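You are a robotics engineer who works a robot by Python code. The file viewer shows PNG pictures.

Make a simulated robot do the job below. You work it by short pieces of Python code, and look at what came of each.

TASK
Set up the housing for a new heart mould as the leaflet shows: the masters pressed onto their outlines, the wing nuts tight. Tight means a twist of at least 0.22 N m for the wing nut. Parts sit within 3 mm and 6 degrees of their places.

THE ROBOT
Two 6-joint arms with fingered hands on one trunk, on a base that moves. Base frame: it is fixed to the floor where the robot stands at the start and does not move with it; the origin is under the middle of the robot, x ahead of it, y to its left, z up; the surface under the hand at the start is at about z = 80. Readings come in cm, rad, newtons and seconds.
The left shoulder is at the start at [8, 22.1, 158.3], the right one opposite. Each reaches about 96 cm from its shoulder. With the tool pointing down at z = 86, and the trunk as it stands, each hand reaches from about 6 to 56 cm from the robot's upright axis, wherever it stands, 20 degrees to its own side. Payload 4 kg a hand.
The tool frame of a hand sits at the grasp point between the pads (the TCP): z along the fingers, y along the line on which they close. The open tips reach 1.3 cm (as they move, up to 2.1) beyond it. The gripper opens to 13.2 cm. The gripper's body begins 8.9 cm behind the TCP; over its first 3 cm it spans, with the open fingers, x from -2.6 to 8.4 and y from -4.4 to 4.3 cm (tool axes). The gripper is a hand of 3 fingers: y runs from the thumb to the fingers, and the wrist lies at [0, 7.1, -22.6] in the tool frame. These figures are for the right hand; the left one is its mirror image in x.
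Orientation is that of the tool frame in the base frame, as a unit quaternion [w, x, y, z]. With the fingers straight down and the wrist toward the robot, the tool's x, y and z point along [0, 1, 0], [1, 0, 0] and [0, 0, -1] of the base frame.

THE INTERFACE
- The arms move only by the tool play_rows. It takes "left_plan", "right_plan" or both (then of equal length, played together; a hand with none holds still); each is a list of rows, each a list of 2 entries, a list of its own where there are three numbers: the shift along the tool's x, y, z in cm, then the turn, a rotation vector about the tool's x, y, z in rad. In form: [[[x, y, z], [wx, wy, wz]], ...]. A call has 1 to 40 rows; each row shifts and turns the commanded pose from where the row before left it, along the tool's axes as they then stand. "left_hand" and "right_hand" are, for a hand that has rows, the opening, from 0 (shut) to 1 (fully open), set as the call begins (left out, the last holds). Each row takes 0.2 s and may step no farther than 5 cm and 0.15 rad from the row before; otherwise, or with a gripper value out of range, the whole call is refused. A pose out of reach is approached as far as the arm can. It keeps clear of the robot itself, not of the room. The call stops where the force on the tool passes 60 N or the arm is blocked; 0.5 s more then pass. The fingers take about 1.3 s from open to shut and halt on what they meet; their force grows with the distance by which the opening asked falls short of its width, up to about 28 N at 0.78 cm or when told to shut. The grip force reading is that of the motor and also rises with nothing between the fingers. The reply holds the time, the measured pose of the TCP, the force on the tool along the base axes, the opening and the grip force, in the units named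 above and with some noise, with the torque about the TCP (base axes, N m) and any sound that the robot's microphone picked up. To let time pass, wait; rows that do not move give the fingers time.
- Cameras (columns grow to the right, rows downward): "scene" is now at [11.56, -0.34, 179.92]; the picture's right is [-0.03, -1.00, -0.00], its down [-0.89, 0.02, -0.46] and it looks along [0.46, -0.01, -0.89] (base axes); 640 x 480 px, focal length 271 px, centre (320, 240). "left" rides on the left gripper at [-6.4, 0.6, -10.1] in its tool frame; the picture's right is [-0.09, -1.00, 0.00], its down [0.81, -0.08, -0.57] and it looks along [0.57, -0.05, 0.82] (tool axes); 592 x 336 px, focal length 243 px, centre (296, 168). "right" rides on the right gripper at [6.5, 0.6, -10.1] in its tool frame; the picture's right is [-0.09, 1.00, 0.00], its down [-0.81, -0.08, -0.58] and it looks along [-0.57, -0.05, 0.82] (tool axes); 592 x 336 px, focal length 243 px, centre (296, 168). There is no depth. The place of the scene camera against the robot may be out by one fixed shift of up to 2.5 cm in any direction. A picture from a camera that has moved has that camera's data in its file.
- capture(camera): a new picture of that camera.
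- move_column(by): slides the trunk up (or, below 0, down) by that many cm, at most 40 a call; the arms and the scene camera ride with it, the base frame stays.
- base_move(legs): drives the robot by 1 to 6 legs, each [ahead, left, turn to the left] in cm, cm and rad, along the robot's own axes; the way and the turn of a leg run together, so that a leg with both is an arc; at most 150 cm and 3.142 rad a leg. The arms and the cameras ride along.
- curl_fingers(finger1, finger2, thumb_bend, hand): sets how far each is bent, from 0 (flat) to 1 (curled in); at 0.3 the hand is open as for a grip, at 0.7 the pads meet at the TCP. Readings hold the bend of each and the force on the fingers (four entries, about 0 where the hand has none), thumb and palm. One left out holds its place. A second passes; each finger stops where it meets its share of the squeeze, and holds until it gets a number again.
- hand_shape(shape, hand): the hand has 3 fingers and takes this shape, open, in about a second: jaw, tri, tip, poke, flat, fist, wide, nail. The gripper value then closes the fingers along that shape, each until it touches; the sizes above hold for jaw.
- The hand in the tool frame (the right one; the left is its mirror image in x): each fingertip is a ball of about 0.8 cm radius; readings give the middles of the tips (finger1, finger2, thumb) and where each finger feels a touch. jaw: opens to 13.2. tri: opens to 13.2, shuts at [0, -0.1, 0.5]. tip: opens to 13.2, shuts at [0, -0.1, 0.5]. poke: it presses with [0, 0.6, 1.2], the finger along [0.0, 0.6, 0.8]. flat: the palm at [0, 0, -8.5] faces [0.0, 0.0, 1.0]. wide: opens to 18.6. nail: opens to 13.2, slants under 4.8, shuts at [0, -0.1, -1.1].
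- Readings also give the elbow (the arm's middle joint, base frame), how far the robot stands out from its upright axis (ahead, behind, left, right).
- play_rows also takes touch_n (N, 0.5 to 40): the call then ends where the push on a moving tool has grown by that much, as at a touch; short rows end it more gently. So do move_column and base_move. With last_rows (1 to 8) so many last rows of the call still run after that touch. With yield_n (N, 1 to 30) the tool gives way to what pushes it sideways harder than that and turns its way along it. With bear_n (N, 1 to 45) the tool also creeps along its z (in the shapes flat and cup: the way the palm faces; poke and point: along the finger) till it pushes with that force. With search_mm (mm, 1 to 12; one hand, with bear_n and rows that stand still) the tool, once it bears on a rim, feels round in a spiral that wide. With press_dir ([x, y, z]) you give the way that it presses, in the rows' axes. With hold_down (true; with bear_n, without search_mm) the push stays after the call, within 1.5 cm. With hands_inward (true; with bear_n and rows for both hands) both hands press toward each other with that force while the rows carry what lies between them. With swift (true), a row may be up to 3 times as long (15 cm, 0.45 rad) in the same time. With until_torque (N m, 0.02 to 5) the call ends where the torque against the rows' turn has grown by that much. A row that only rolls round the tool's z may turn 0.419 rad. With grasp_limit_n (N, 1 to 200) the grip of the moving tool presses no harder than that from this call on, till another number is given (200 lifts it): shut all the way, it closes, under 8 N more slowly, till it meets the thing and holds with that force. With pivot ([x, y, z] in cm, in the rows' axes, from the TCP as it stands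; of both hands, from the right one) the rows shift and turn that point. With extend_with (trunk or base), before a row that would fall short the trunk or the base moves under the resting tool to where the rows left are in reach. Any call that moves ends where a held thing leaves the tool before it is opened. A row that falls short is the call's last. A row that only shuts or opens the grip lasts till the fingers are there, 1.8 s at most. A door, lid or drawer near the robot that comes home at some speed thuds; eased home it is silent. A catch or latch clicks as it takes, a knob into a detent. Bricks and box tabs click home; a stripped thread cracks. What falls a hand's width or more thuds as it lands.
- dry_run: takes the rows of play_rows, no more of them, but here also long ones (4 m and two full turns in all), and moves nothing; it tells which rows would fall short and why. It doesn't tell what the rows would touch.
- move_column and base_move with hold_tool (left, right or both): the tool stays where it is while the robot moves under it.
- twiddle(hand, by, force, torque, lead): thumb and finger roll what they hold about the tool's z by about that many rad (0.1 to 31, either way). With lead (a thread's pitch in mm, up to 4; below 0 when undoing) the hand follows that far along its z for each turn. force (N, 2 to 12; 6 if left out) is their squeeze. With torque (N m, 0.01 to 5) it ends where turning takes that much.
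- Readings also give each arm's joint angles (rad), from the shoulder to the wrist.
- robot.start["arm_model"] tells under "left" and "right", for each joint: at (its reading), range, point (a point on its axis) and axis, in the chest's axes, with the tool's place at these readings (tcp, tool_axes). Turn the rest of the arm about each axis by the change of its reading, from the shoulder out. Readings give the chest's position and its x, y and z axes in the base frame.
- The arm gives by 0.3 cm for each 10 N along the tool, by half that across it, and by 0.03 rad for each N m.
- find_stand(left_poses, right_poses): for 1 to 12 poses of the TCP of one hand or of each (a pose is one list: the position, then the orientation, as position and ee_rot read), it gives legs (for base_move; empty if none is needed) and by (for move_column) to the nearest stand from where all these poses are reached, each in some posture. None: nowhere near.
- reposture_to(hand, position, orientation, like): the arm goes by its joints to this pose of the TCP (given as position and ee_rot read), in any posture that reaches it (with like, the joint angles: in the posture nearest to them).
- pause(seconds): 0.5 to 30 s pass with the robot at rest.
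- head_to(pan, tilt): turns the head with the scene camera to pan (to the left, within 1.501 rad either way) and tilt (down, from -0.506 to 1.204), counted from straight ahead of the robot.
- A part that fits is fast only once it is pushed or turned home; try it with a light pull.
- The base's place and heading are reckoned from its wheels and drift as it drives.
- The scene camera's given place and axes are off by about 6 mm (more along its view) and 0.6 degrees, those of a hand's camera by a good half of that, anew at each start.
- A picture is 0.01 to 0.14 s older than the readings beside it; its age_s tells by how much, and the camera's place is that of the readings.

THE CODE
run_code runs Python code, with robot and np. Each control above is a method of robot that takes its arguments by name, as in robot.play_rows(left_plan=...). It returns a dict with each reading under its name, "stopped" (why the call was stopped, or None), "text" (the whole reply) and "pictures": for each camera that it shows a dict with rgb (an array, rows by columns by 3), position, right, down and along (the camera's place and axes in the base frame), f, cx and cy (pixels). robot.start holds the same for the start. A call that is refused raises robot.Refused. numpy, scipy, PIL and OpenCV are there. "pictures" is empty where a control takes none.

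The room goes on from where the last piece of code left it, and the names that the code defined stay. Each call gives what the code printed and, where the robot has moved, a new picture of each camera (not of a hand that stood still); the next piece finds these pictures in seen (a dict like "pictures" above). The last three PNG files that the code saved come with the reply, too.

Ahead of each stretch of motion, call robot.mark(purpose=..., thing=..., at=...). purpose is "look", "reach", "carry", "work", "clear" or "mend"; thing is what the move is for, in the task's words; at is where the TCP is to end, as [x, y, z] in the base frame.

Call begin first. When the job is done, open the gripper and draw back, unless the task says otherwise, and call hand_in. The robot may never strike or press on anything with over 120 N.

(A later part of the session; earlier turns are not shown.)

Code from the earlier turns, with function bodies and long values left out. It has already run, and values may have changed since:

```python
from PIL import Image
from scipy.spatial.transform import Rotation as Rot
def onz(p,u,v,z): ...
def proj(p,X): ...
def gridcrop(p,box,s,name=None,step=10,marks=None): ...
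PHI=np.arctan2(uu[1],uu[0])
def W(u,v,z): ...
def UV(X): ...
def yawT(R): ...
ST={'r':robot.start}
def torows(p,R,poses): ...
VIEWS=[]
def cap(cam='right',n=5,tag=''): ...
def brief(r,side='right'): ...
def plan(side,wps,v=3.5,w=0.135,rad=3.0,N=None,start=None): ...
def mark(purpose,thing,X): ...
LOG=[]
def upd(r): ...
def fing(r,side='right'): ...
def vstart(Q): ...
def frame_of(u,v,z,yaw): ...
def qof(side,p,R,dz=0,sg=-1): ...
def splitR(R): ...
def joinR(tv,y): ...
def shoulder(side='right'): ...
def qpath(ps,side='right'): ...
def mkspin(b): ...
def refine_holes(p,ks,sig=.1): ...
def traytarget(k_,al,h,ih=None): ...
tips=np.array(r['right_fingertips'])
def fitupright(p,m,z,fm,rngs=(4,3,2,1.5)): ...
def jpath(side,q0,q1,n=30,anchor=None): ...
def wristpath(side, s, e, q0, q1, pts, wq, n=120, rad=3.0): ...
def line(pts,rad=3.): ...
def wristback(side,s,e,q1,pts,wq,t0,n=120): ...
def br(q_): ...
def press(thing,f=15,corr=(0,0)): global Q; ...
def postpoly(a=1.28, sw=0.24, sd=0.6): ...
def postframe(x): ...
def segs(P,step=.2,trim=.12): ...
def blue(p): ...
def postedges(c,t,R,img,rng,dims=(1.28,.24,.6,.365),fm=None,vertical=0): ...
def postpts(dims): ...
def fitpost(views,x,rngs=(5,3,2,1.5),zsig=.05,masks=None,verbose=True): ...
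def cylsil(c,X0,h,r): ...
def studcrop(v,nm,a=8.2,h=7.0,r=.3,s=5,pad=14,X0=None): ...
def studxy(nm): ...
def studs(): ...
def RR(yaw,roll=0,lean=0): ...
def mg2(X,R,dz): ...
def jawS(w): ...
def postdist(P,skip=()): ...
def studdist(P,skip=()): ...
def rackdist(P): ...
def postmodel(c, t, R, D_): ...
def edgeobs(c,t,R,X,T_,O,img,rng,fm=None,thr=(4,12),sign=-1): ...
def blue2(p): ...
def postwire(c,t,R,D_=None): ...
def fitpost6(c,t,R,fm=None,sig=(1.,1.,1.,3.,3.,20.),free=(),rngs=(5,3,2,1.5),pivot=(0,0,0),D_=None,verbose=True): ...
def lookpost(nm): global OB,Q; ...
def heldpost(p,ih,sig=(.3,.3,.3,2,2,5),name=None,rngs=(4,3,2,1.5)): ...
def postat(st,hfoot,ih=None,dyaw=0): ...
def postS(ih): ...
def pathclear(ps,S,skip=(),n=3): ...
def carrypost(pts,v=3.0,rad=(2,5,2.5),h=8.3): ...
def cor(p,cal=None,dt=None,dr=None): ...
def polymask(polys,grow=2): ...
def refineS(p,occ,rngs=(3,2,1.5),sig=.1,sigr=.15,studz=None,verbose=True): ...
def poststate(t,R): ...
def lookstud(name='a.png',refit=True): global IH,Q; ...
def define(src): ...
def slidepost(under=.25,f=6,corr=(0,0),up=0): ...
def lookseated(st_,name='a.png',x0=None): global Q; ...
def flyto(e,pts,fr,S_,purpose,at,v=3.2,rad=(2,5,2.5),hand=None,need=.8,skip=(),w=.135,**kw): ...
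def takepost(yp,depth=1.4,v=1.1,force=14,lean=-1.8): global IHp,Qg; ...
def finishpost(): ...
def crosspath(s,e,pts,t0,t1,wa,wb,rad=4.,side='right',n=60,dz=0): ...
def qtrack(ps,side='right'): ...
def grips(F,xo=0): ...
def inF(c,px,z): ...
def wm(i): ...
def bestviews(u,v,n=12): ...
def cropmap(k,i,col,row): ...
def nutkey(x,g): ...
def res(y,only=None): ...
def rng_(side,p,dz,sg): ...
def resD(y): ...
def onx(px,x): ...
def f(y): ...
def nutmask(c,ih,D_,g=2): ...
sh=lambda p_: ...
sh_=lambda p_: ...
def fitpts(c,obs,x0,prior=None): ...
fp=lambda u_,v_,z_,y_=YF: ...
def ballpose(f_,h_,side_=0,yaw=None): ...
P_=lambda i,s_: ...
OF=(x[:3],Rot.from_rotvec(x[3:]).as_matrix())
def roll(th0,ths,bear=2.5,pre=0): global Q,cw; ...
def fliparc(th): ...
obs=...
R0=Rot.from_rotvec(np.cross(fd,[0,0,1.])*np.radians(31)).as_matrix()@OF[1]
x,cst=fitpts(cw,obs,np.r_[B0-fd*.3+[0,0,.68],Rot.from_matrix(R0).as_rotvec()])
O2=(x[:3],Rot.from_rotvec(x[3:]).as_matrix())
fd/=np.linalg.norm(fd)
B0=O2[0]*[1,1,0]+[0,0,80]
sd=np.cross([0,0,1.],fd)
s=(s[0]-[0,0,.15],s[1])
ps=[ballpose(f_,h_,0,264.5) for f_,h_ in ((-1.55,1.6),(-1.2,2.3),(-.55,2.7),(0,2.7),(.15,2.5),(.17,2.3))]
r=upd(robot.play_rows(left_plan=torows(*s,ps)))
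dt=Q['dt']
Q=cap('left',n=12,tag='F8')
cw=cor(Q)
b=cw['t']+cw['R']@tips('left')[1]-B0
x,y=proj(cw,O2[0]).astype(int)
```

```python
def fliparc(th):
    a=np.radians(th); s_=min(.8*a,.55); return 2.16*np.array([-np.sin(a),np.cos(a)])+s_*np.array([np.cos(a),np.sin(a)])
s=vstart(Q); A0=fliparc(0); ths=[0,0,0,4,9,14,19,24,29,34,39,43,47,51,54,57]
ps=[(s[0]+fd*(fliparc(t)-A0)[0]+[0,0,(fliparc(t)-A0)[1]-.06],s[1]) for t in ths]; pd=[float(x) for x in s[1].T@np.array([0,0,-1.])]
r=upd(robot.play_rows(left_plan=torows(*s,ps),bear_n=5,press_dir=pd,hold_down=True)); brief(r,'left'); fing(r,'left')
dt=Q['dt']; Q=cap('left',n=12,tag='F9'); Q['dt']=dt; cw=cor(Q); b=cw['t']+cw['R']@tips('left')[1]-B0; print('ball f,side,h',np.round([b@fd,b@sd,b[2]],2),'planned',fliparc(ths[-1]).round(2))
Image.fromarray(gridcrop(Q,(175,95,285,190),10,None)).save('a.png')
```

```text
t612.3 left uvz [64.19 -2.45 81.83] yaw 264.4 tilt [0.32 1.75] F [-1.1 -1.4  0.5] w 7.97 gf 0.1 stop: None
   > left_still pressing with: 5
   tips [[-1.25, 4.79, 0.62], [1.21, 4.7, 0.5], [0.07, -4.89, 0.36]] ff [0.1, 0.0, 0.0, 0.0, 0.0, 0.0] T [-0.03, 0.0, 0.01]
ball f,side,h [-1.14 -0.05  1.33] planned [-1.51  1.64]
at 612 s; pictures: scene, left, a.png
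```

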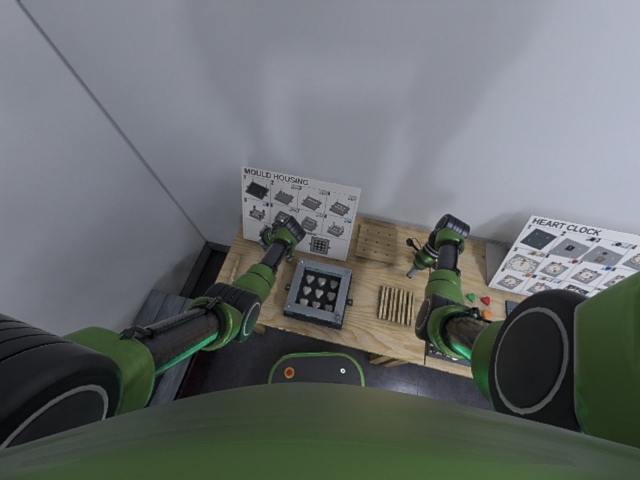

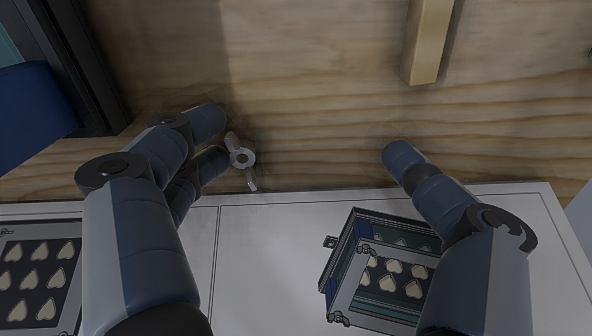

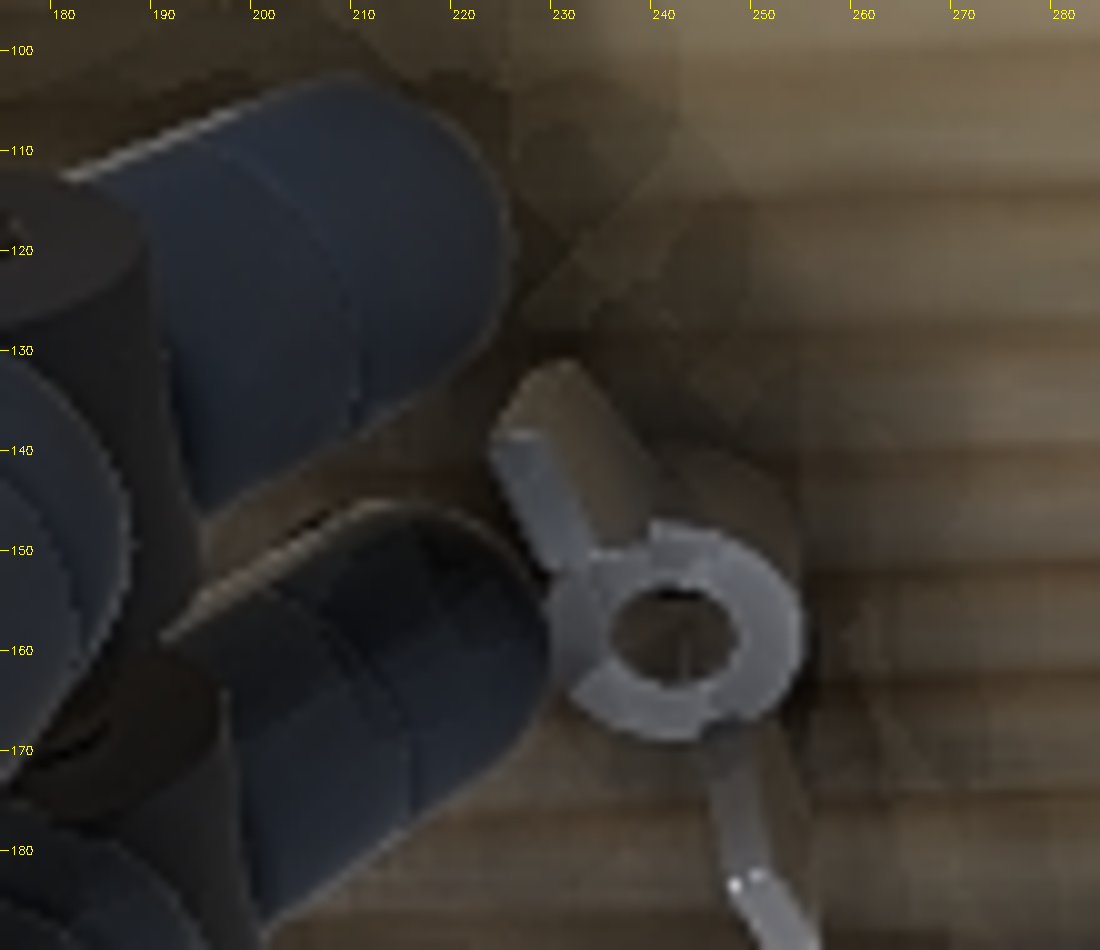

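```python
import inspect
from PIL import Image
dt0=Q['dt']
Q=cap('left',n=8,tag='N%d'%len(VIEWS)); Q['dt']=dt0
S=cap('scene',n=4,tag='sc')
Image.fromarray(np.clip(Q['rgb'],0,255).astype(np.uint8)).resize((1184,672),Image.LANCZOS).save('a.png')
Image.fromarray(np.clip(S['rgb'],0,255).astype(np.uint8)).resize((1280,960),Image.LANCZOS).save('b.png')
r=ST['r']; print(r['text'][:3000])
print(UV(cor(Q)['t']).round(2), yawT(cor(Q)['R']))
```

```text
t: 612.3
left_position: [62.72, 13.84, 81.84]
left_ee_rot: [-0.018, 0.997, 0.078, 0.0]
left_contact_force: [-0.7, -1.6, 0.5]
left_still pressing with: 5
left_wrist_torque: [-0.03, 0.0, 0.01]
left_width: 7.97
left_finger_force: 0.1
left_shape: jaw
left_bend: [0.45, 0.46, 0.46]
left_finger forces: [0.1, 0.0, 0.0, 0.0, 0.0, 0.0]
left_fingertips: [[-1.25, 4.79, 0.62], [1.21, 4.7, 0.5], [0.07, -4.89, 0.36]]
left_joint angles: [-0.349, 0.34, 0.0, 0.838, -0.782, -1.255, -1.323]
left_elbow: [33.95, 0.24, 120.88]
right_position: [81.77, -35.18, 84.4]
right_ee_rot: [0.039, 0.812, 0.582, 0.027]
right_contact_force: [0.7, -0.7, 0.4]
right_wrist_torque: [0.01, -0.01, -0.04]
right_width: 4.17
right_finger_force: 0.1
right_shape: jaw
right_bend: [0.58, 0.57, 0.57]
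right_finger forces: [0.0, 0.0, 0.0, 0.0, 0.0, 0.0]
right_fingertips: [[1.14, 2.85, 0.51], [-1.18, 2.99, 0.6], [-0.03, -3.04, 0.39]]
right_joint angles: [0.452, 0.248, 0.0, 1.08, 0.243, -1.881, 0.426]
right_elbow: [54.12, -39.53, 119.66]
left joints allow a turn about the tool's z of: [1.222, -0.698]
trunk travel left (down, up): [-80.2, 3.8]
robot x, y, heading: [23.23, -26.02, 0.538]
stands out: [59.0, 29.0, 31.1, 48.1]
chest position: [23.32, -25.92, 154.83]
chest axes: [[0.8561, 0.5169, -0.0024], [-0.5169, 0.8561, 0.0008], [0.0025, 0.0005, 1.0]]
head pan, tilt: [-0.026, 1.086]
[64.06 -2.32 81.97] -95.60439485986826
at 612 s; pictures: a.png, b.png
```

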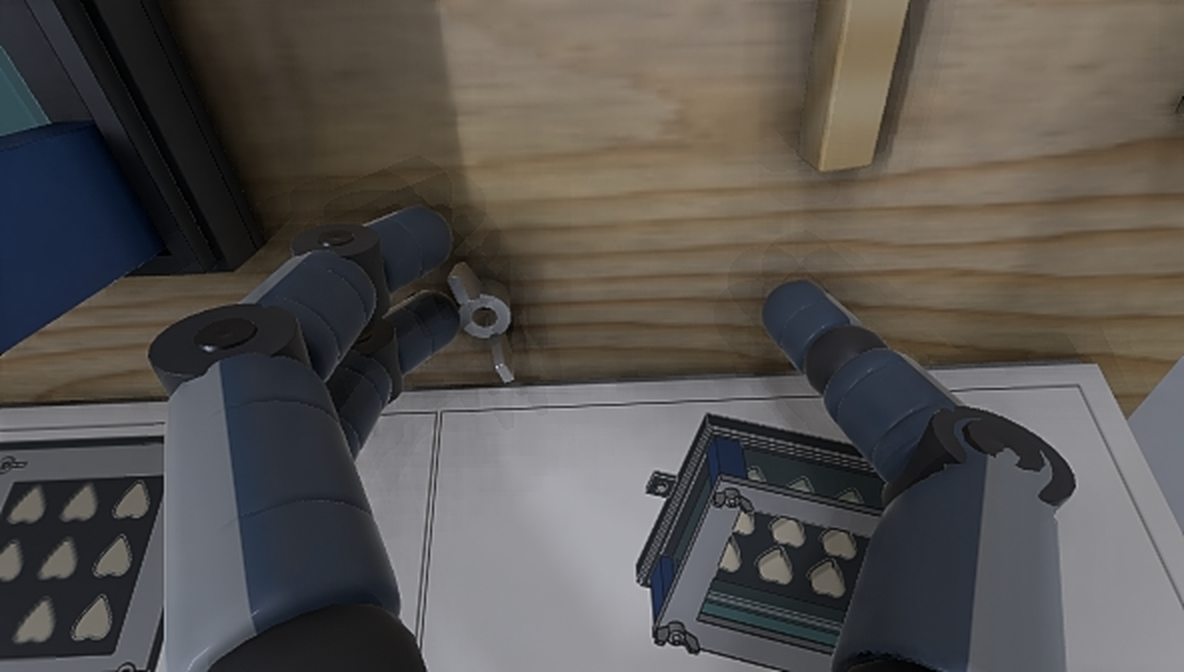

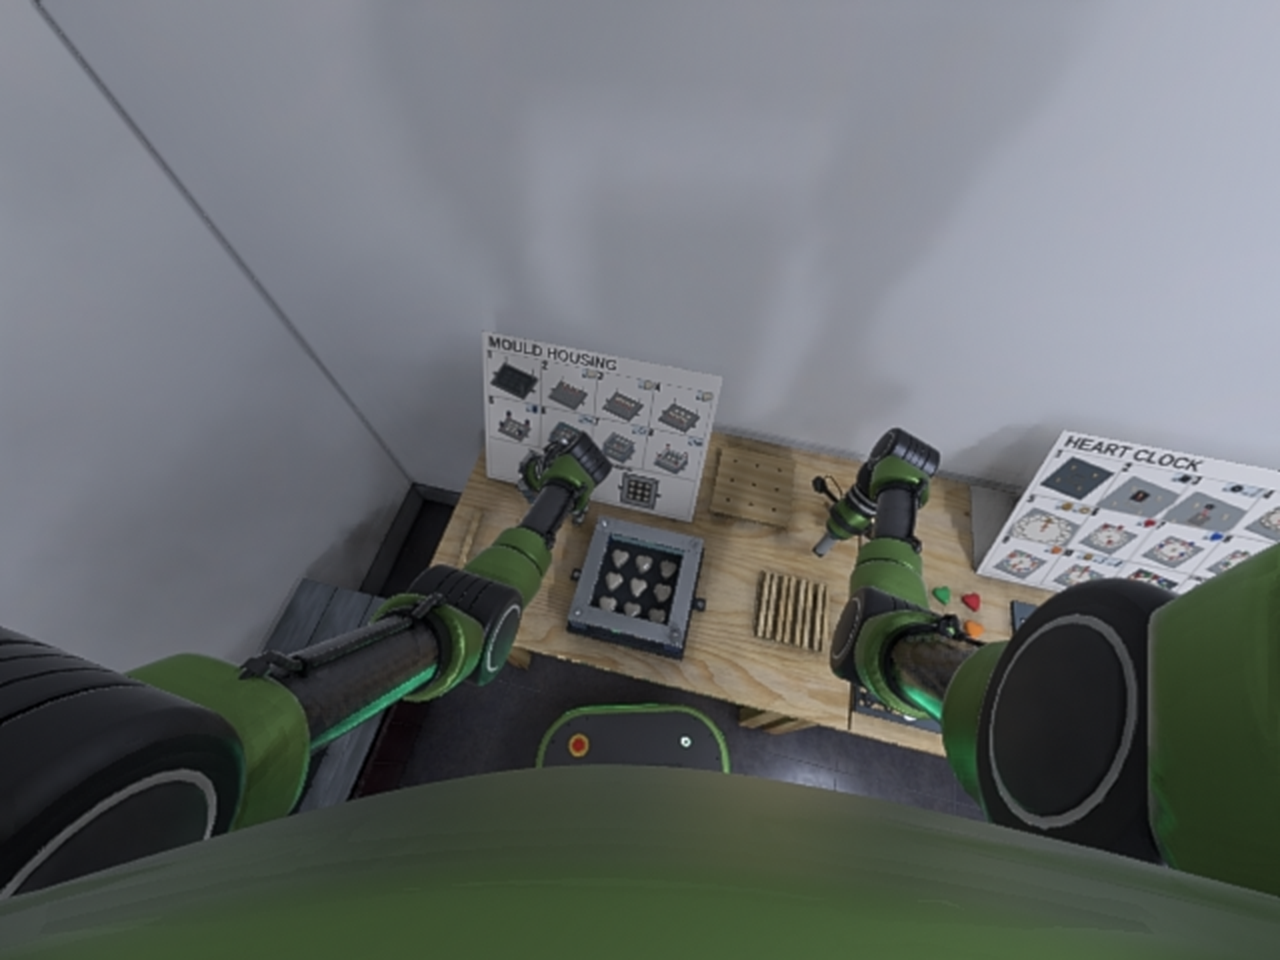

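```python
print(ND)
c=cor(Q); X=onz(c,242.5,158.5,80+ND['hh']); print(UV(X))
ON=frame_of(*UV(X)[:2],80,15)
for i in range(2): ON=fitnut(c,*ON,fm=ownmask('left',1),sig=(.3,.3,.02,.1,.1,8))
print(UV(ON[0]).round(2), np.degrees(np.arctan2(ON[1][1,0],ON[1][0,0])-PHI))
nutpic(Q,c,ON,'a.png',h=45)
for y0 in (248,68):
    p,R,y=pinchpose('left',ON,y0,-1); print(UV(p).round(2),y, qof('left',p,R))
```

```text
{'R': 1.75, 'r1': np.float64(1.123419691161682), 'H': np.float64(1.7297923633978713), 'hh': np.float64(0.8995836942471778), 'rt': 0.68, 'rb': 0.68, 'rh': 0.36, 't': 0.135, 'z1': 0.69, 'z0': 0.2, 'R2': 1.62}
[64.97493191 -5.74904067 80.89958369]
nut fit: shift [ 0.02 -0.01 -0.  ] rot [0.  0.  4.3] rms 0.58 n 69
nut fit: shift [ 0. -0. -0.] rot [0.  0.  0.8] rms 0.58 n 68
[64.97 -5.72 80.  ] 144.53260873462781
[65.9  -5.96 81.53] 198.03260873462781 (array([-0.28761803,  0.26439913,  0.        ,  0.96407019, -0.28390107,
       -0.67072208, -2.65561377]), np.float64(0.3463562338925663))
[64.04 -5.49 81.53] 18.032608734627814 (array([nan, nan, nan, nan, nan, nan, nan]), -9)
at 612 s; pictures: a.png
```

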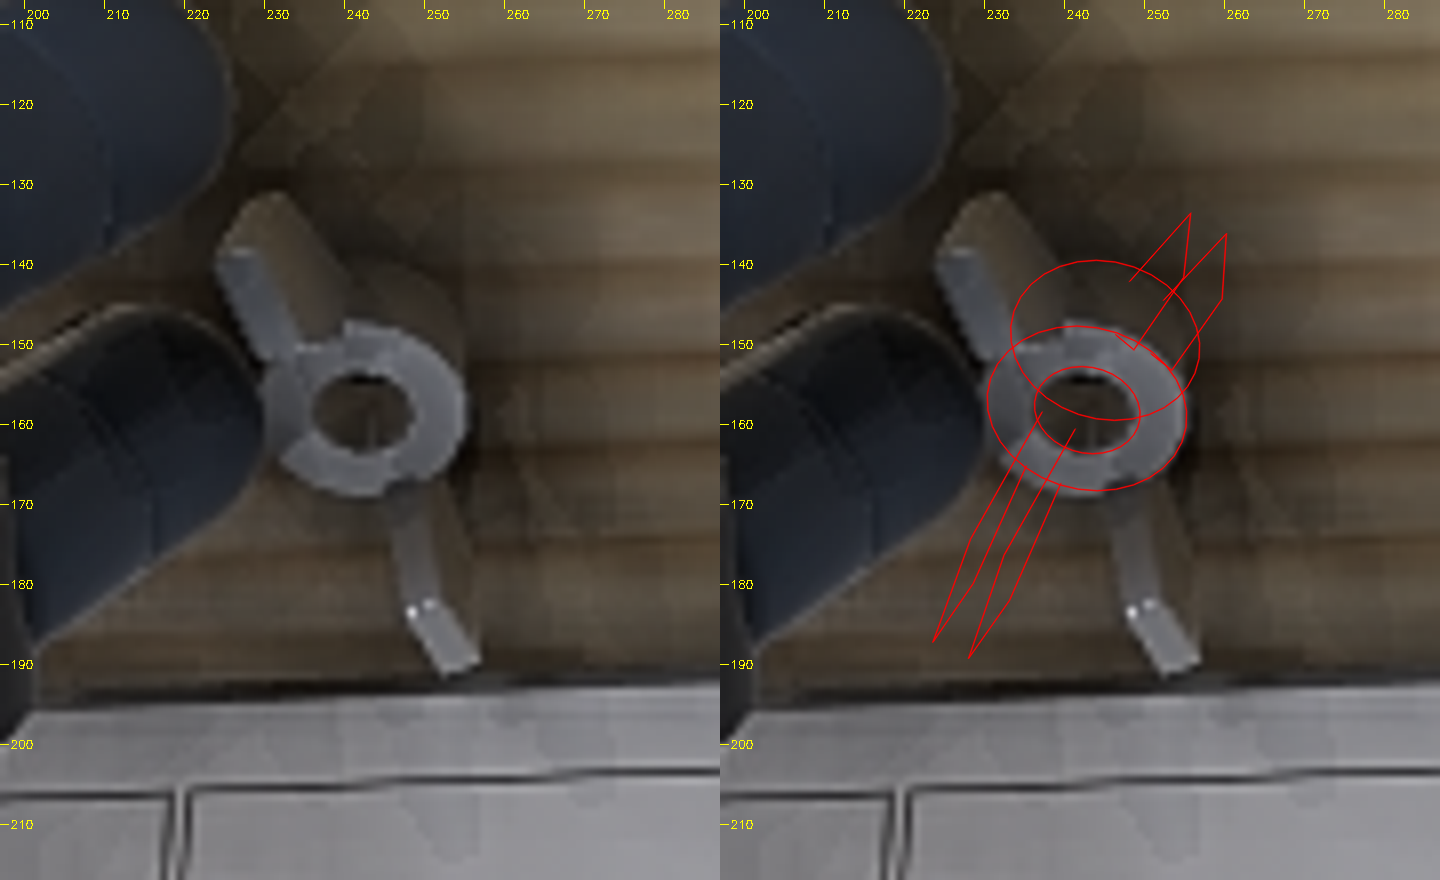

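```python
ON=frame_of(*UV(X)[:2],80,np.radians(15))
for i in range(2): ON=fitnut(c,*ON,fm=ownmask('left',1),sig=(.3,.3,.02,.1,.1,8))
print(UV(ON[0]).round(2), np.degrees(np.arctan2(ON[1][1,0],ON[1][0,0])-PHI))
nutpic(Q,c,ON,'a.png',h=45)
p,R,y=pinchpose('left',ON,248,-1); print(UV(p).round(2),y, qof('left',p,R))
T=c['t']+tips('left')@c['R'].T; print([UV(x).round(2) for x in T]); print('in nut',((T-ON[0])@ON[1]).round(2))
SLs=mirS(jawS(4.2))
for h_ in (0,1,2.9): print(h_, pathclear([(p+[0,0,h_],R)]*2,SLs), houseclear([(p+[0,0,h_],R)]*2,SLs))
```

```text
nut fit: shift [ 0.01  0.04 -0.01] rot [-0.  -0.   2.2] rms 0.51 n 74
nut fit: shift [ 0.   -0.   -0.01] rot [-0. -0.  0.] rms 0.51 n 74
[64.97 -5.71 79.99] 17.239180381693835
[65.72 -5.11 81.52] 250.73918038169384 (array([-0.33514449,  0.37495889,  0.        ,  0.79740338, -0.66062683,
       -1.08352575, -1.56914156]), np.float64(0.7624933767074902))
[array([62.35, -6.95, 81.2 ]), array([64.81, -7.1 , 81.33]), array([64.61,  2.54, 81.76])]
in nut [[-2.87 -0.41  1.21]
 [-0.57 -1.28  1.34]
 [ 2.1   7.99  1.78]]
0 [ 4.1  2.7  1.5 33.6] [2.5]
1 [ 4.1  2.8  2.  33.8] [2.5]
2.9 [ 4.2  3.1  2.9 34.1] [2.8]
at 612 s; pictures: a.png
```

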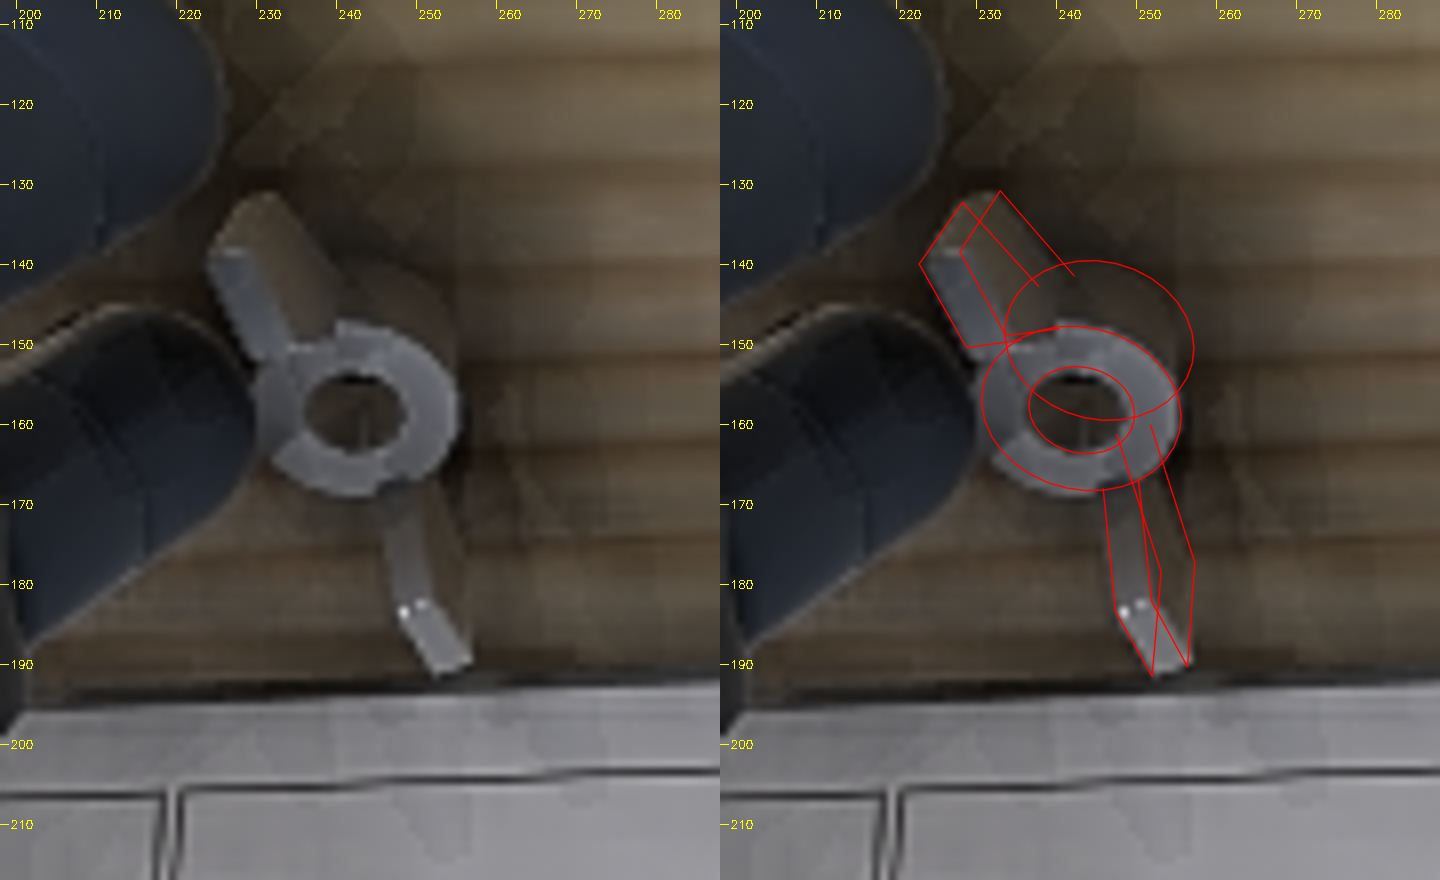

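```python
thing='wing nut (back left)'; k='BL'
Q['dt']=W(-.13,.13,.13)-W(0,0,0)
s=vstart(Q); p,R,y=pinchpose('left',ON,248,-1)
wps=[(s[0]+W(0,-.2,.9)-W(0,0,0),s[1]),(s[0]+W(0,-.3,2.3)-W(0,0,0),s[1]),(p+[0,0,3.0],R)]
_,ps,rows=plan('left',wps,v=1.0,w=.08,rad=.6,start=s)
S8=mirS(jawS(8.0)); print(len(rows),houseclear([s]+ps,S8),pathclear([s]+ps,S8))
for pp,RR_ in ps: 
    T=pp+tips('left')@RR_.T; print(((T-ON[0])@ON[1]).round(2).tolist())
```

```text
7 [3.7, 3.6, 3.4, 2.9, 2.4, 2.0, 1.9] [ 3.5  2.1  2.4 33.1]
[[-2.9, -0.51, 1.68], [-0.6, -1.38, 1.81], [2.07, 7.89, 2.25]]
[[-2.94, -0.63, 2.67], [-0.64, -1.51, 2.79], [2.03, 7.76, 3.24]]
[[-2.97, -0.95, 3.57], [-0.7, -1.89, 3.69], [2.23, 7.31, 4.0]]
[[-3.0, -1.59, 3.86], [-0.79, -2.68, 3.97], [2.78, 6.29, 3.92]]
[[-3.0, -2.2, 4.12], [-0.87, -3.44, 4.23], [3.31, 5.25, 3.82]]
[[-2.99, -2.62, 4.3], [-0.92, -3.96, 4.4], [3.67, 4.51, 3.74]]
[[-2.98, -2.79, 4.37], [-0.95, -4.18, 4.48], [3.82, 4.19, 3.71]]
at 612 s; pictures: none, as the robot has not moved
```

```python
mark('mend',thing,p+[0,0,3.0])
r=upd(robot.play_rows(left_plan=rows[:3])); brief(r,'left')
r=upd(robot.play_rows(left_plan=rows[3:],left_hand=.32)); brief(r,'left'); fing(r,'left')
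dt=Q['dt']; Q=cap('left',n=8,tag='P%d'%len(VIEWS)); Q['dt']=dt; c=cor(Q)
ON2=fitnut(c,*ON,fm=ownmask('left',1),sig=(.3,.3,.02,.1,.1,5)); print(UV(ON2[0]).round(2),np.degrees(np.arctan2(ON2[1][1,0],ON2[1][0,0])-PHI), UV(c['t']).round(2))
nutpic(Q,c,ON2,'a.png',h=45)
```

```text
t613.7 left uvz [64.49 -3.07 83.9 ] yaw 262.7 tilt [-0.08  1.04] F [ 1.1 -0.5 -0.1] w 8.0 gf 0.0 stop: None
t615.0 left uvz [65.94 -5.27 84.24] yaw 250.8 tilt [-1.89 -4.68] F [-0.7  0.4  0.3] w 4.15 gf 0.0 stop: None
   tips [[-1.22, 2.81, 0.51], [1.17, 2.7, 0.49], [-0.01, -2.78, 0.39]] ff [0.0, 0.0, 0.0, 0.1, 0.0, 0.0] T [-0.03, 0.0, 0.01]
nut fit: shift [-0.1  -0.14  0.01] rot [-0.  -0.  -0.9] rms 0.42 n 84
[64.92 -5.87 80.  ] 16.300244533412776 [65.81 -5.14 84.37]
at 615 s; pictures: scene, left, a.png
```

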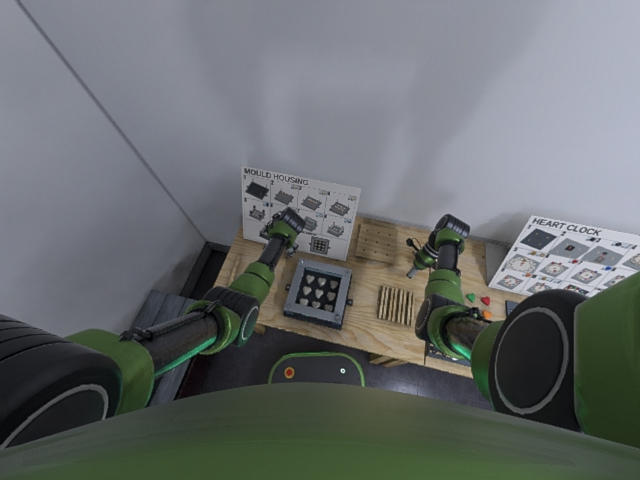

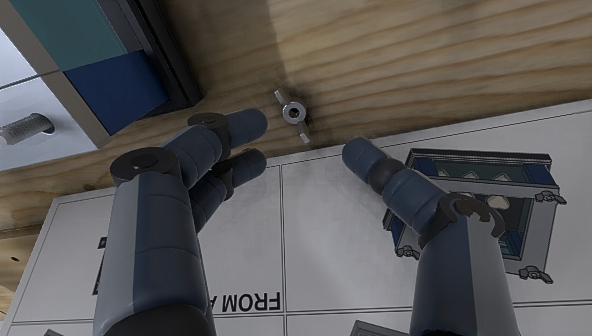

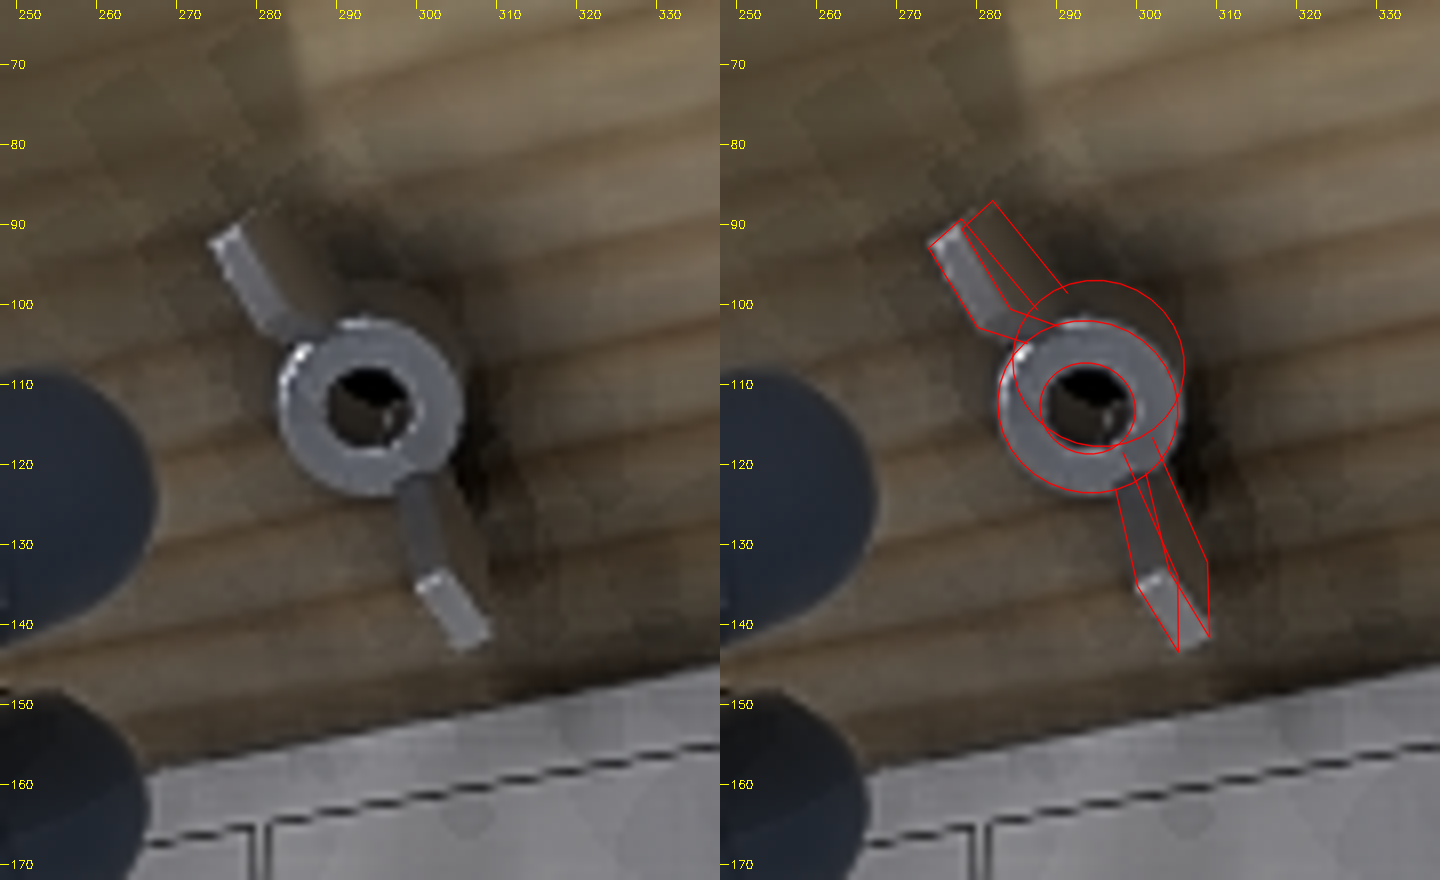

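```python
define('''
def downpinch(side,ON,yaw0,h,zb=1.25):
    global Q
    dt=Q['dt']; r=curl(f2=.675,th=.675,side=side)
    Q=cap(side,n=8,tag='P%d'%len(VIEWS)); Q['dt']=dt; c=cor(Q); ON=fitnut(c,*ON,fm=ownmask(side,1),sig=(.3,.3,.02,.1,.1,5))
    p,R,y=pinchpose(side,ON,yaw0,h,zb=zb); s=vstart(Q); H=s[0][2]-p[2]
    ps=[(p+[0,0,h_],R) for h_ in list(np.linspace(H-.5,.7,4))+[.35,.12,0]]
    r=upd(robot.play_rows(**{side+'_plan':torows(*s,ps)},touch_n=2.5,grasp_limit_n=14)); brief(r,side); fing(r,side)
    ih=(R.T@(ON[0]-p),R.T@ON[1]); print('planned',ih[0].round(2)); ih=heldnut(side,ih,sig=(.3,.3,.1,.5,.5,3)); Q['dt']=dt; return r,ih
''')
ON=ON2
mark('reach',thing,pinchpose('left',ON,248,-1,zb=1.33)[0])
r,ih=downpinch('left',ON,248,-1,zb=1.33)
```

```text
t615.9 left uvz [65.93 -5.25 84.22] yaw 250.8 tilt [-1.88 -4.68] F [-0.2  0.6  0.5] w 2.99 gf 0.0 stop: None
   > left_mean force: [0.06, 0.06, 0.15]
   > right_mean force: [0.11, 0.17, -0.06]
   tips [[-1.24, 2.87, 0.54], [1.24, 1.36, 0.5], [0.01, -1.4, 0.41]] ff [0.0, 0.0, 0.0, 0.0, 0.0, 0.0] T [-0.03, 0.02, 0.01]
   bend [0.57, 0.67, 0.66]
nut fit: shift [0.01 0.   0.01] rot [ 0.  -0.  -0.1] rms 0.42 n 84
t617.6 left uvz [65.82 -5.48 81.55] yaw 249.7 tilt [-1.91 -5.33] F [0.6 0.8 0.7] w 2.98 gf 0.3 stop: None
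   > left_touch: [-, -, [-0.24, -1.51, 1.46]]
   tips [[-1.24, 2.87, 0.54], [1.24, 1.36, 0.5], [0.01, -1.42, 0.4]] ff [0.1, 0.0, 0.0, 0.1, 0.5, 0.1] T [0.01, -0.02, 0.0]
planned [-0.51  0.65  1.68]
nut fit: shift [0.   0.11 0.11] rot [-0.  -0.4  0.2] rms 0.46 n 84
   base in tool [-0.57  0.57  1.57] turn [ 5.3 -2.2 36.7] tips in nut [[-1.84, -1.35, 1.25], [1.05, -1.63, 1.13], [1.72, 1.33, 0.96]]
at 618 s; pictures: scene, left, a.png
```

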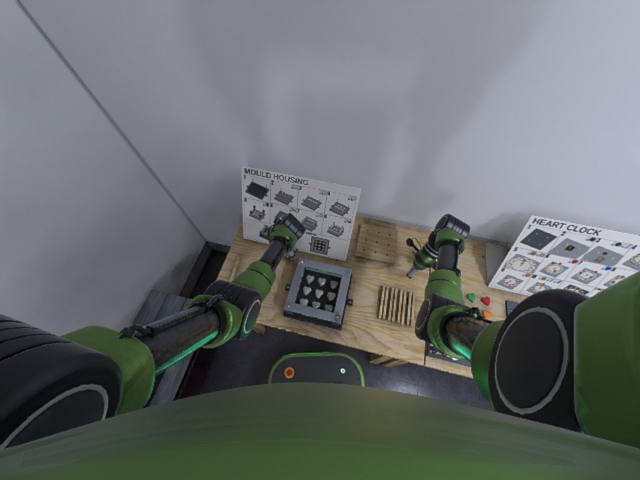

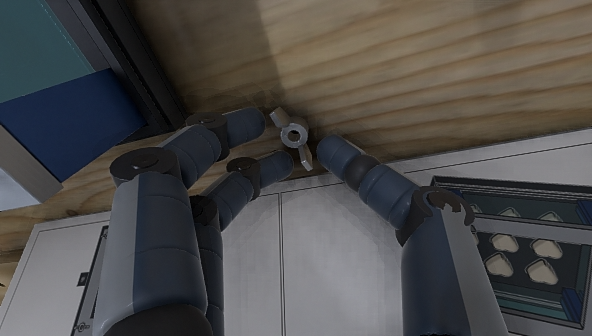

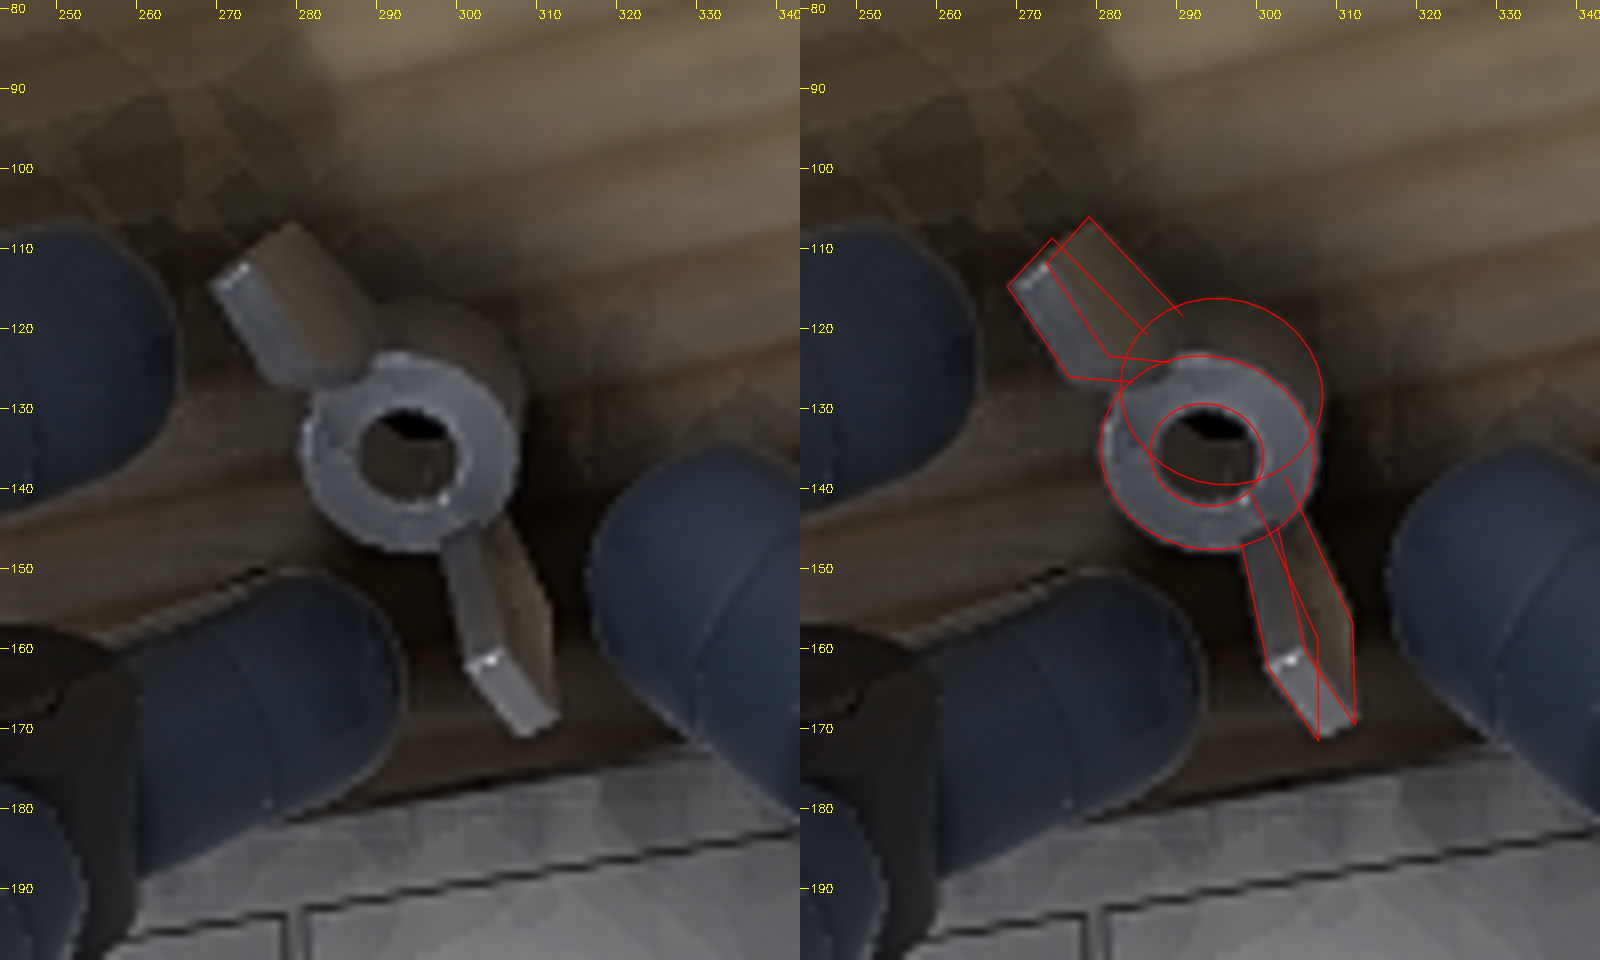

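```python
r=upd(robot.play_rows(left_plan=[[[0,-.07,-.07],[0,0,0]]])); brief(r,'left'); fing(r,'left')
dt=Q['dt']; ih=heldnut('left',(ih[0]+[0,.07,.07],ih[1]),sig=(.3,.3,.1,.5,.5,3)); Q['dt']=dt
for L in LOG:
    for sd in ('left','right'):
        if L['t']>440 and sd+'_finger forces' in L and max(L[sd+'_finger forces'])>5 and L[sd+'_bend'][2]>.65 and L[sd+'_shape']!='tip':
            print(L['t'],sd,L[sd+'_bend'],L[sd+'_fingertips'],L[sd+'_finger forces'],L.get(sd+'_touch'))
```

```text
t618.1 left uvz [65.8  -5.43 81.6 ] yaw 249.7 tilt [-1.76 -5.25] F [-0.2 -0.8  1. ] w 2.92 gf 0.4 stop: None
   > left_touch: [-, -, [-0.18, -1.53, 1.48]]
   tips [[-1.24, 2.87, 0.54], [1.24, 1.36, 0.5], [0.01, -1.42, 0.4]] ff [0.1, 0.1, 0.0, 0.0, 1.2, 0.1] T [0.04, 0.01, 0.0]
nut fit: shift [0.01 0.03 0.02] rot [-0.1 -0.2  0.1] rms 0.43 n 81
   base in tool [-0.57  0.61  1.61] turn [ 5.3 -2.4 36.8] tips in nut [[-1.81, -1.32, 1.3], [1.08, -1.6, 1.17], [1.76, 1.36, 1.0]]
459.1 right [0.68, 0.68, 0.69] [[1.19, 1.14, 0.51], [-1.2, 1.12, 0.46], [-0.02, -0.93, 0.26]] [3.0, 3.5, 0.1, 0.0, 6.3, 0.0] [[1.09, 0.47, 0.53], [-1.1, 0.62, 0.51], [0.05, -0.4, 0.56]]
460.1 right [0.71, 0.71, 0.74] [[1.21, 0.76, 0.33], [-1.22, 0.75, 0.47], [-0.02, -0.59, 0.24]] [1.6, 2.6, 0.1, 0.0, 5.6, 0.1] [[0.94, 0.16, 0.71], [-0.99, 0.26, 0.7], [0.08, -0.31, 1.11]]
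461.6 right [0.71, 0.71, 0.73] [[1.1, 0.7, 0.39], [-1.2, 0.73, 0.39], [-0.02, -0.59, 0.24]] [1.7, 2.7, 0.1, 0.0, 5.6, 0.1] [[0.95, 0.18, 0.73], [-0.98, 0.26, 0.7], [0.01, -0.38, 1.07]]
463.1 right [0.71, 0.71, 0.73] [[1.1, 0.7, 0.39], [-1.2, 0.73, 0.39], [-0.02, -0.59, 0.24]] [1.8, 2.5, 0.0, 0.1, 5.2, 0.1] [[1.02, 0.13, 0.82], [-1.07, 0.3, 0.72], [-0.02, -0.41, 1.18]]
471.2 right [0.6, 0.72, 0.74] [[1.28, 2.53, 0.5], [-1.26, 0.49, 0.31], [0.06, -0.42, 0.21]] [0.9, 6.5, 0.1, 0.0, 7.5, 0.1] [[1.54, 1.92, 0.46], [-0.93, 0.15, 0.16], [-0.35, 0.01, 0.18]]
474.3 right [0.6, 0.72, 0.75] [[1.28, 2.53, 0.5], [-1.26, 0.49, 0.31], [-0.07, -0.44, 0.09]] [1.2, 8.2, 0.0, 0.1, 9.2, 0.0] [[1.57, 2.04, 0.41], [-0.74, 0.14, 0.22], [-0.33, 0.12, 0.22]]
475.7 right [0.6, 0.72, 0.75] [[1.28, 2.53, 0.5], [-1.26, 0.49, 0.31], [-0.07, -0.44, 0.09]] [1.1, 8.3, 0.0, 0.0, 9.2, 0.0] [[1.57, 1.99, 0.41], [-0.81, 0.18, 0.21], [-0.45, 0.11, 0.28]]
477.7 right [0.6, 0.73, 0.74] [[1.28, 2.53, 0.5], [-1.22, 0.19, 0.09], [-0.02, -0.76, 0.18]] [0.3, 7.8, 0.0, 0.1, 8.9, 0.0] [None, [-0.82, -0.2, 0.13], [-0.46, -0.28, 0.3]]
478.3 right [0.6, 0.73, 0.74] [[1.28, 2.53, 0.5], [-1.2, 0.34, 0.2], [0.02, -0.63, 0.23]] [0.6, 9.4, 0.0, 0.0, 11.0, 0.0] [[1.56, 1.97, 0.36], [-0.82, 0.01, 0.1], [-0.4, -0.14, 0.28]]
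479.7 right [0.59, 0.73, 0.74] [[1.25, 2.58, 0.43], [-1.26, 0.35, 0.24], [0.02, -0.63, 0.23]] [0.7, 9.3, 0.0, 0.0, 10.7, 0.0] [[1.63, 1.97, 0.38], [-0.78, 0.12, 0.08], [-0.38, -0.09, 0.25]]
482.1 right [0.59, 0.72, 0.74] [[1.25, 2.58, 0.43], [-1.26, 0.35, 0.24], [-0.04, -0.46, 0.22]] [0.8, 9.6, 0.0, 0.0, 10.9, 0.0] [[1.62, 1.96, 0.48], [-0.75, -0.05, 0.12], [-0.41, -0.07, 0.28]]
484.5 right [0.59, 0.72, 0.74] [[1.25, 2.58, 0.43], [-1.26, 0.35, 0.24], [-0.04, -0.46, 0.22]] [0.8, 9.5, 0.0, 0.0, 10.9, 0.0] [[1.58, 1.96, 0.44], [-0.79, -0.03, 0.11], [-0.35, -0.1, 0.3]]
485.8 right [0.59, 0.72, 0.74] [[1.25, 2.58, 0.43], [-1.26, 0.35, 0.24], [-0.04, -0.46, 0.22]] [0.8, 9.4, 0.0, 0.1, 10.9, 0.0] [[1.78, 2.04, 0.39], [-0.81, -0.05, 0.14], [-0.35, -0.07, 0.28]]
487.4 right [0.59, 0.72, 0.74] [[1.25, 2.58, 0.43], [-1.26, 0.35, 0.24], [-0.04, -0.46, 0.22]] [1.0, 10.1, 0.0, 0.0, 11.0, 0.0] [[1.63, 2.11, 0.35], [-0.76, 0.1, 0.26], [-0.46, -0.01, 0.18]]
489.3 right [0.6, 0.72, 0.74] [[1.17, 2.5, 0.48], [-1.35, 0.44, 0.29], [0.0, -0.41, 0.1]] [0.0, 9.8, 0.1, 0.0, 10.3, 0.1] [None, [-0.98, 0.14, 0.18], [-0.36, 0.11, 0.27]]
550.7 right [0.72, 0.66, 0.67] [[1.27, 0.49, 0.16], [-1.18, 1.36, 0.44], [-0.01, -1.15, 0.35]] [0.1, 8.2, 0.1, 0.1, 10.5, 0.1] [None, [-1.48, 0.99, 0.51], [0.46, -0.71, 0.32]]
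554.5 right [0.71, 0.65, 0.67] [[1.25, 0.58, 0.35], [-1.25, 1.5, 0.53], [-0.06, -1.31, 0.39]] [0.0, 13.2, 0.1, 0.0, 11.8, 0.0] [None, [-1.51, 1.23, 0.57], [0.44, -0.93, 0.45]]
564.2 left [0.6, 0.72, 0.73] [[-1.21, 2.48, 0.51], [1.2, 0.64, 0.24], [0.03, -0.53, 0.18]] [0.9, 7.2, 0.0, 0.0, 8.0, 0.0] [[-1.62, 2.02, 0.49], [0.89, 0.07, 0.32], [0.43, 0.0, 0.34]]
567.1 left [0.6, 0.71, 0.73] [[-1.21, 2.48, 0.51], [1.2, 0.64, 0.24], [0.05, -0.36, 0.23]] [1.0, 7.3, 0.0, 0.1, 8.4, 0.0] [[-1.56, 2.04, 0.5], [0.77, 0.17, 0.32], [0.39, 0.1, 0.32]]
568.3 left [0.6, 0.71, 0.73] [[-1.21, 2.48, 0.51], [1.2, 0.64, 0.24], [0.05, -0.36, 0.23]] [1.0, 7.5, 0.1, 0.0, 8.4, 0.0] [[-1.61, 2.03, 0.49], [0.81, 0.18, 0.31], [0.36, 0.15, 0.3]]
569.7 left [0.59, 0.71, 0.73] [[-1.21, 2.48, 0.51], [1.2, 0.64, 0.24], [0.05, -0.36, 0.23]] [1.0, 7.6, 0.0, 0.0, 8.6, 0.0] [[-1.58, 2.0, 0.5], [0.81, 0.22, 0.25], [0.39, 0.09, 0.31]]
571.6 left [0.59, 0.71, 0.74] [[-1.21, 2.48, 0.51], [1.2, 0.64, 0.24], [0.05, -0.36, 0.23]] [0.8, 7.9, 0.0, 0.0, 9.5, 0.1] [[-1.63, 2.01, 0.45], [0.8, 0.23, 0.17], [0.38, 0.07, 0.31]]
574.0 left [0.59, 0.71, 0.74] [[-1.21, 2.48, 0.51], [1.15, 0.73, 0.26], [0.01, -0.28, 0.19]] [0.6, 8.2, 0.1, 0.0, 10.1, 0.0] [[-1.59, 2.07, 0.39], [0.82, 0.29, 0.22], [0.33, 0.19, 0.35]]
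575.4 left [0.59, 0.71, 0.74] [[-1.21, 2.48, 0.51], [1.15, 0.73, 0.26], [0.01, -0.28, 0.19]] [1.1, 8.0, 0.0, 0.1, 9.2, 0.1] [[-1.66, 2.05, 0.33], [0.83, 0.24, 0.18], [0.37, 0.17, 0.29]]
576.9 left [0.59, 0.71, 0.74] [[-1.21, 2.48, 0.51], [1.15, 0.73, 0.26], [-0.05, -0.33, 0.13]] [1.1, 8.3, 0.0, 0.0, 9.2, 0.0] [[-1.6, 1.96, 0.36], [0.79, 0.31, 0.18], [0.37, 0.16, 0.27]]
579.1 left [0.59, 0.71, 0.74] [[-1.17, 2.54, 0.55], [1.15, 0.73, 0.26], [-0.05, -0.33, 0.13]] [1.2, 8.6, 0.0, 0.0, 9.7, 0.0] [[-1.59, 2.0, 0.48], [0.78, 0.32, 0.18], [0.37, 0.16, 0.32]]
580.7 left [0.59, 0.72, 0.75] [[-1.14, 2.71, 0.52], [1.21, 0.52, 0.16], [0.0, -0.48, 0.08]] [1.2, 10.1, 0.0, 0.1, 11.3, 0.1] [[-1.58, 2.08, 0.35], [0.75, 0.06, 0.11], [0.45, -0.05, 0.2]]
581.6 left [0.61, 0.76, 0.68] [[-1.21, 2.25, 0.49], [1.3, -0.35, -0.12], [-0.05, -1.38, 0.47]] [0.0, 7.2, 0.0, 0.0, 7.2, 0.1] [None, [0.69, -0.7, 0.48], [0.49, -0.93, 0.42]]
582.2 left [0.61, 0.76, 0.68] [[-1.21, 2.25, 0.49], [1.3, -0.35, -0.12], [-0.05, -1.38, 0.47]] [0.0, 7.2, 0.0, 0.0, 7.1, 0.1] [None, [0.62, -0.67, 0.51], [0.44, -0.91, 0.32]]
583.8 left [0.61, 0.76, 0.68] [[-1.21, 2.25, 0.49], [1.3, -0.35, -0.12], [-0.05, -1.38, 0.47]] [0.0, 7.7, 0.0, 0.0, 7.9, 0.0] [None, [0.68, -0.72, 0.55], [0.55, -0.84, 0.56]]
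at 618 s; pictures: scene, a.png
```

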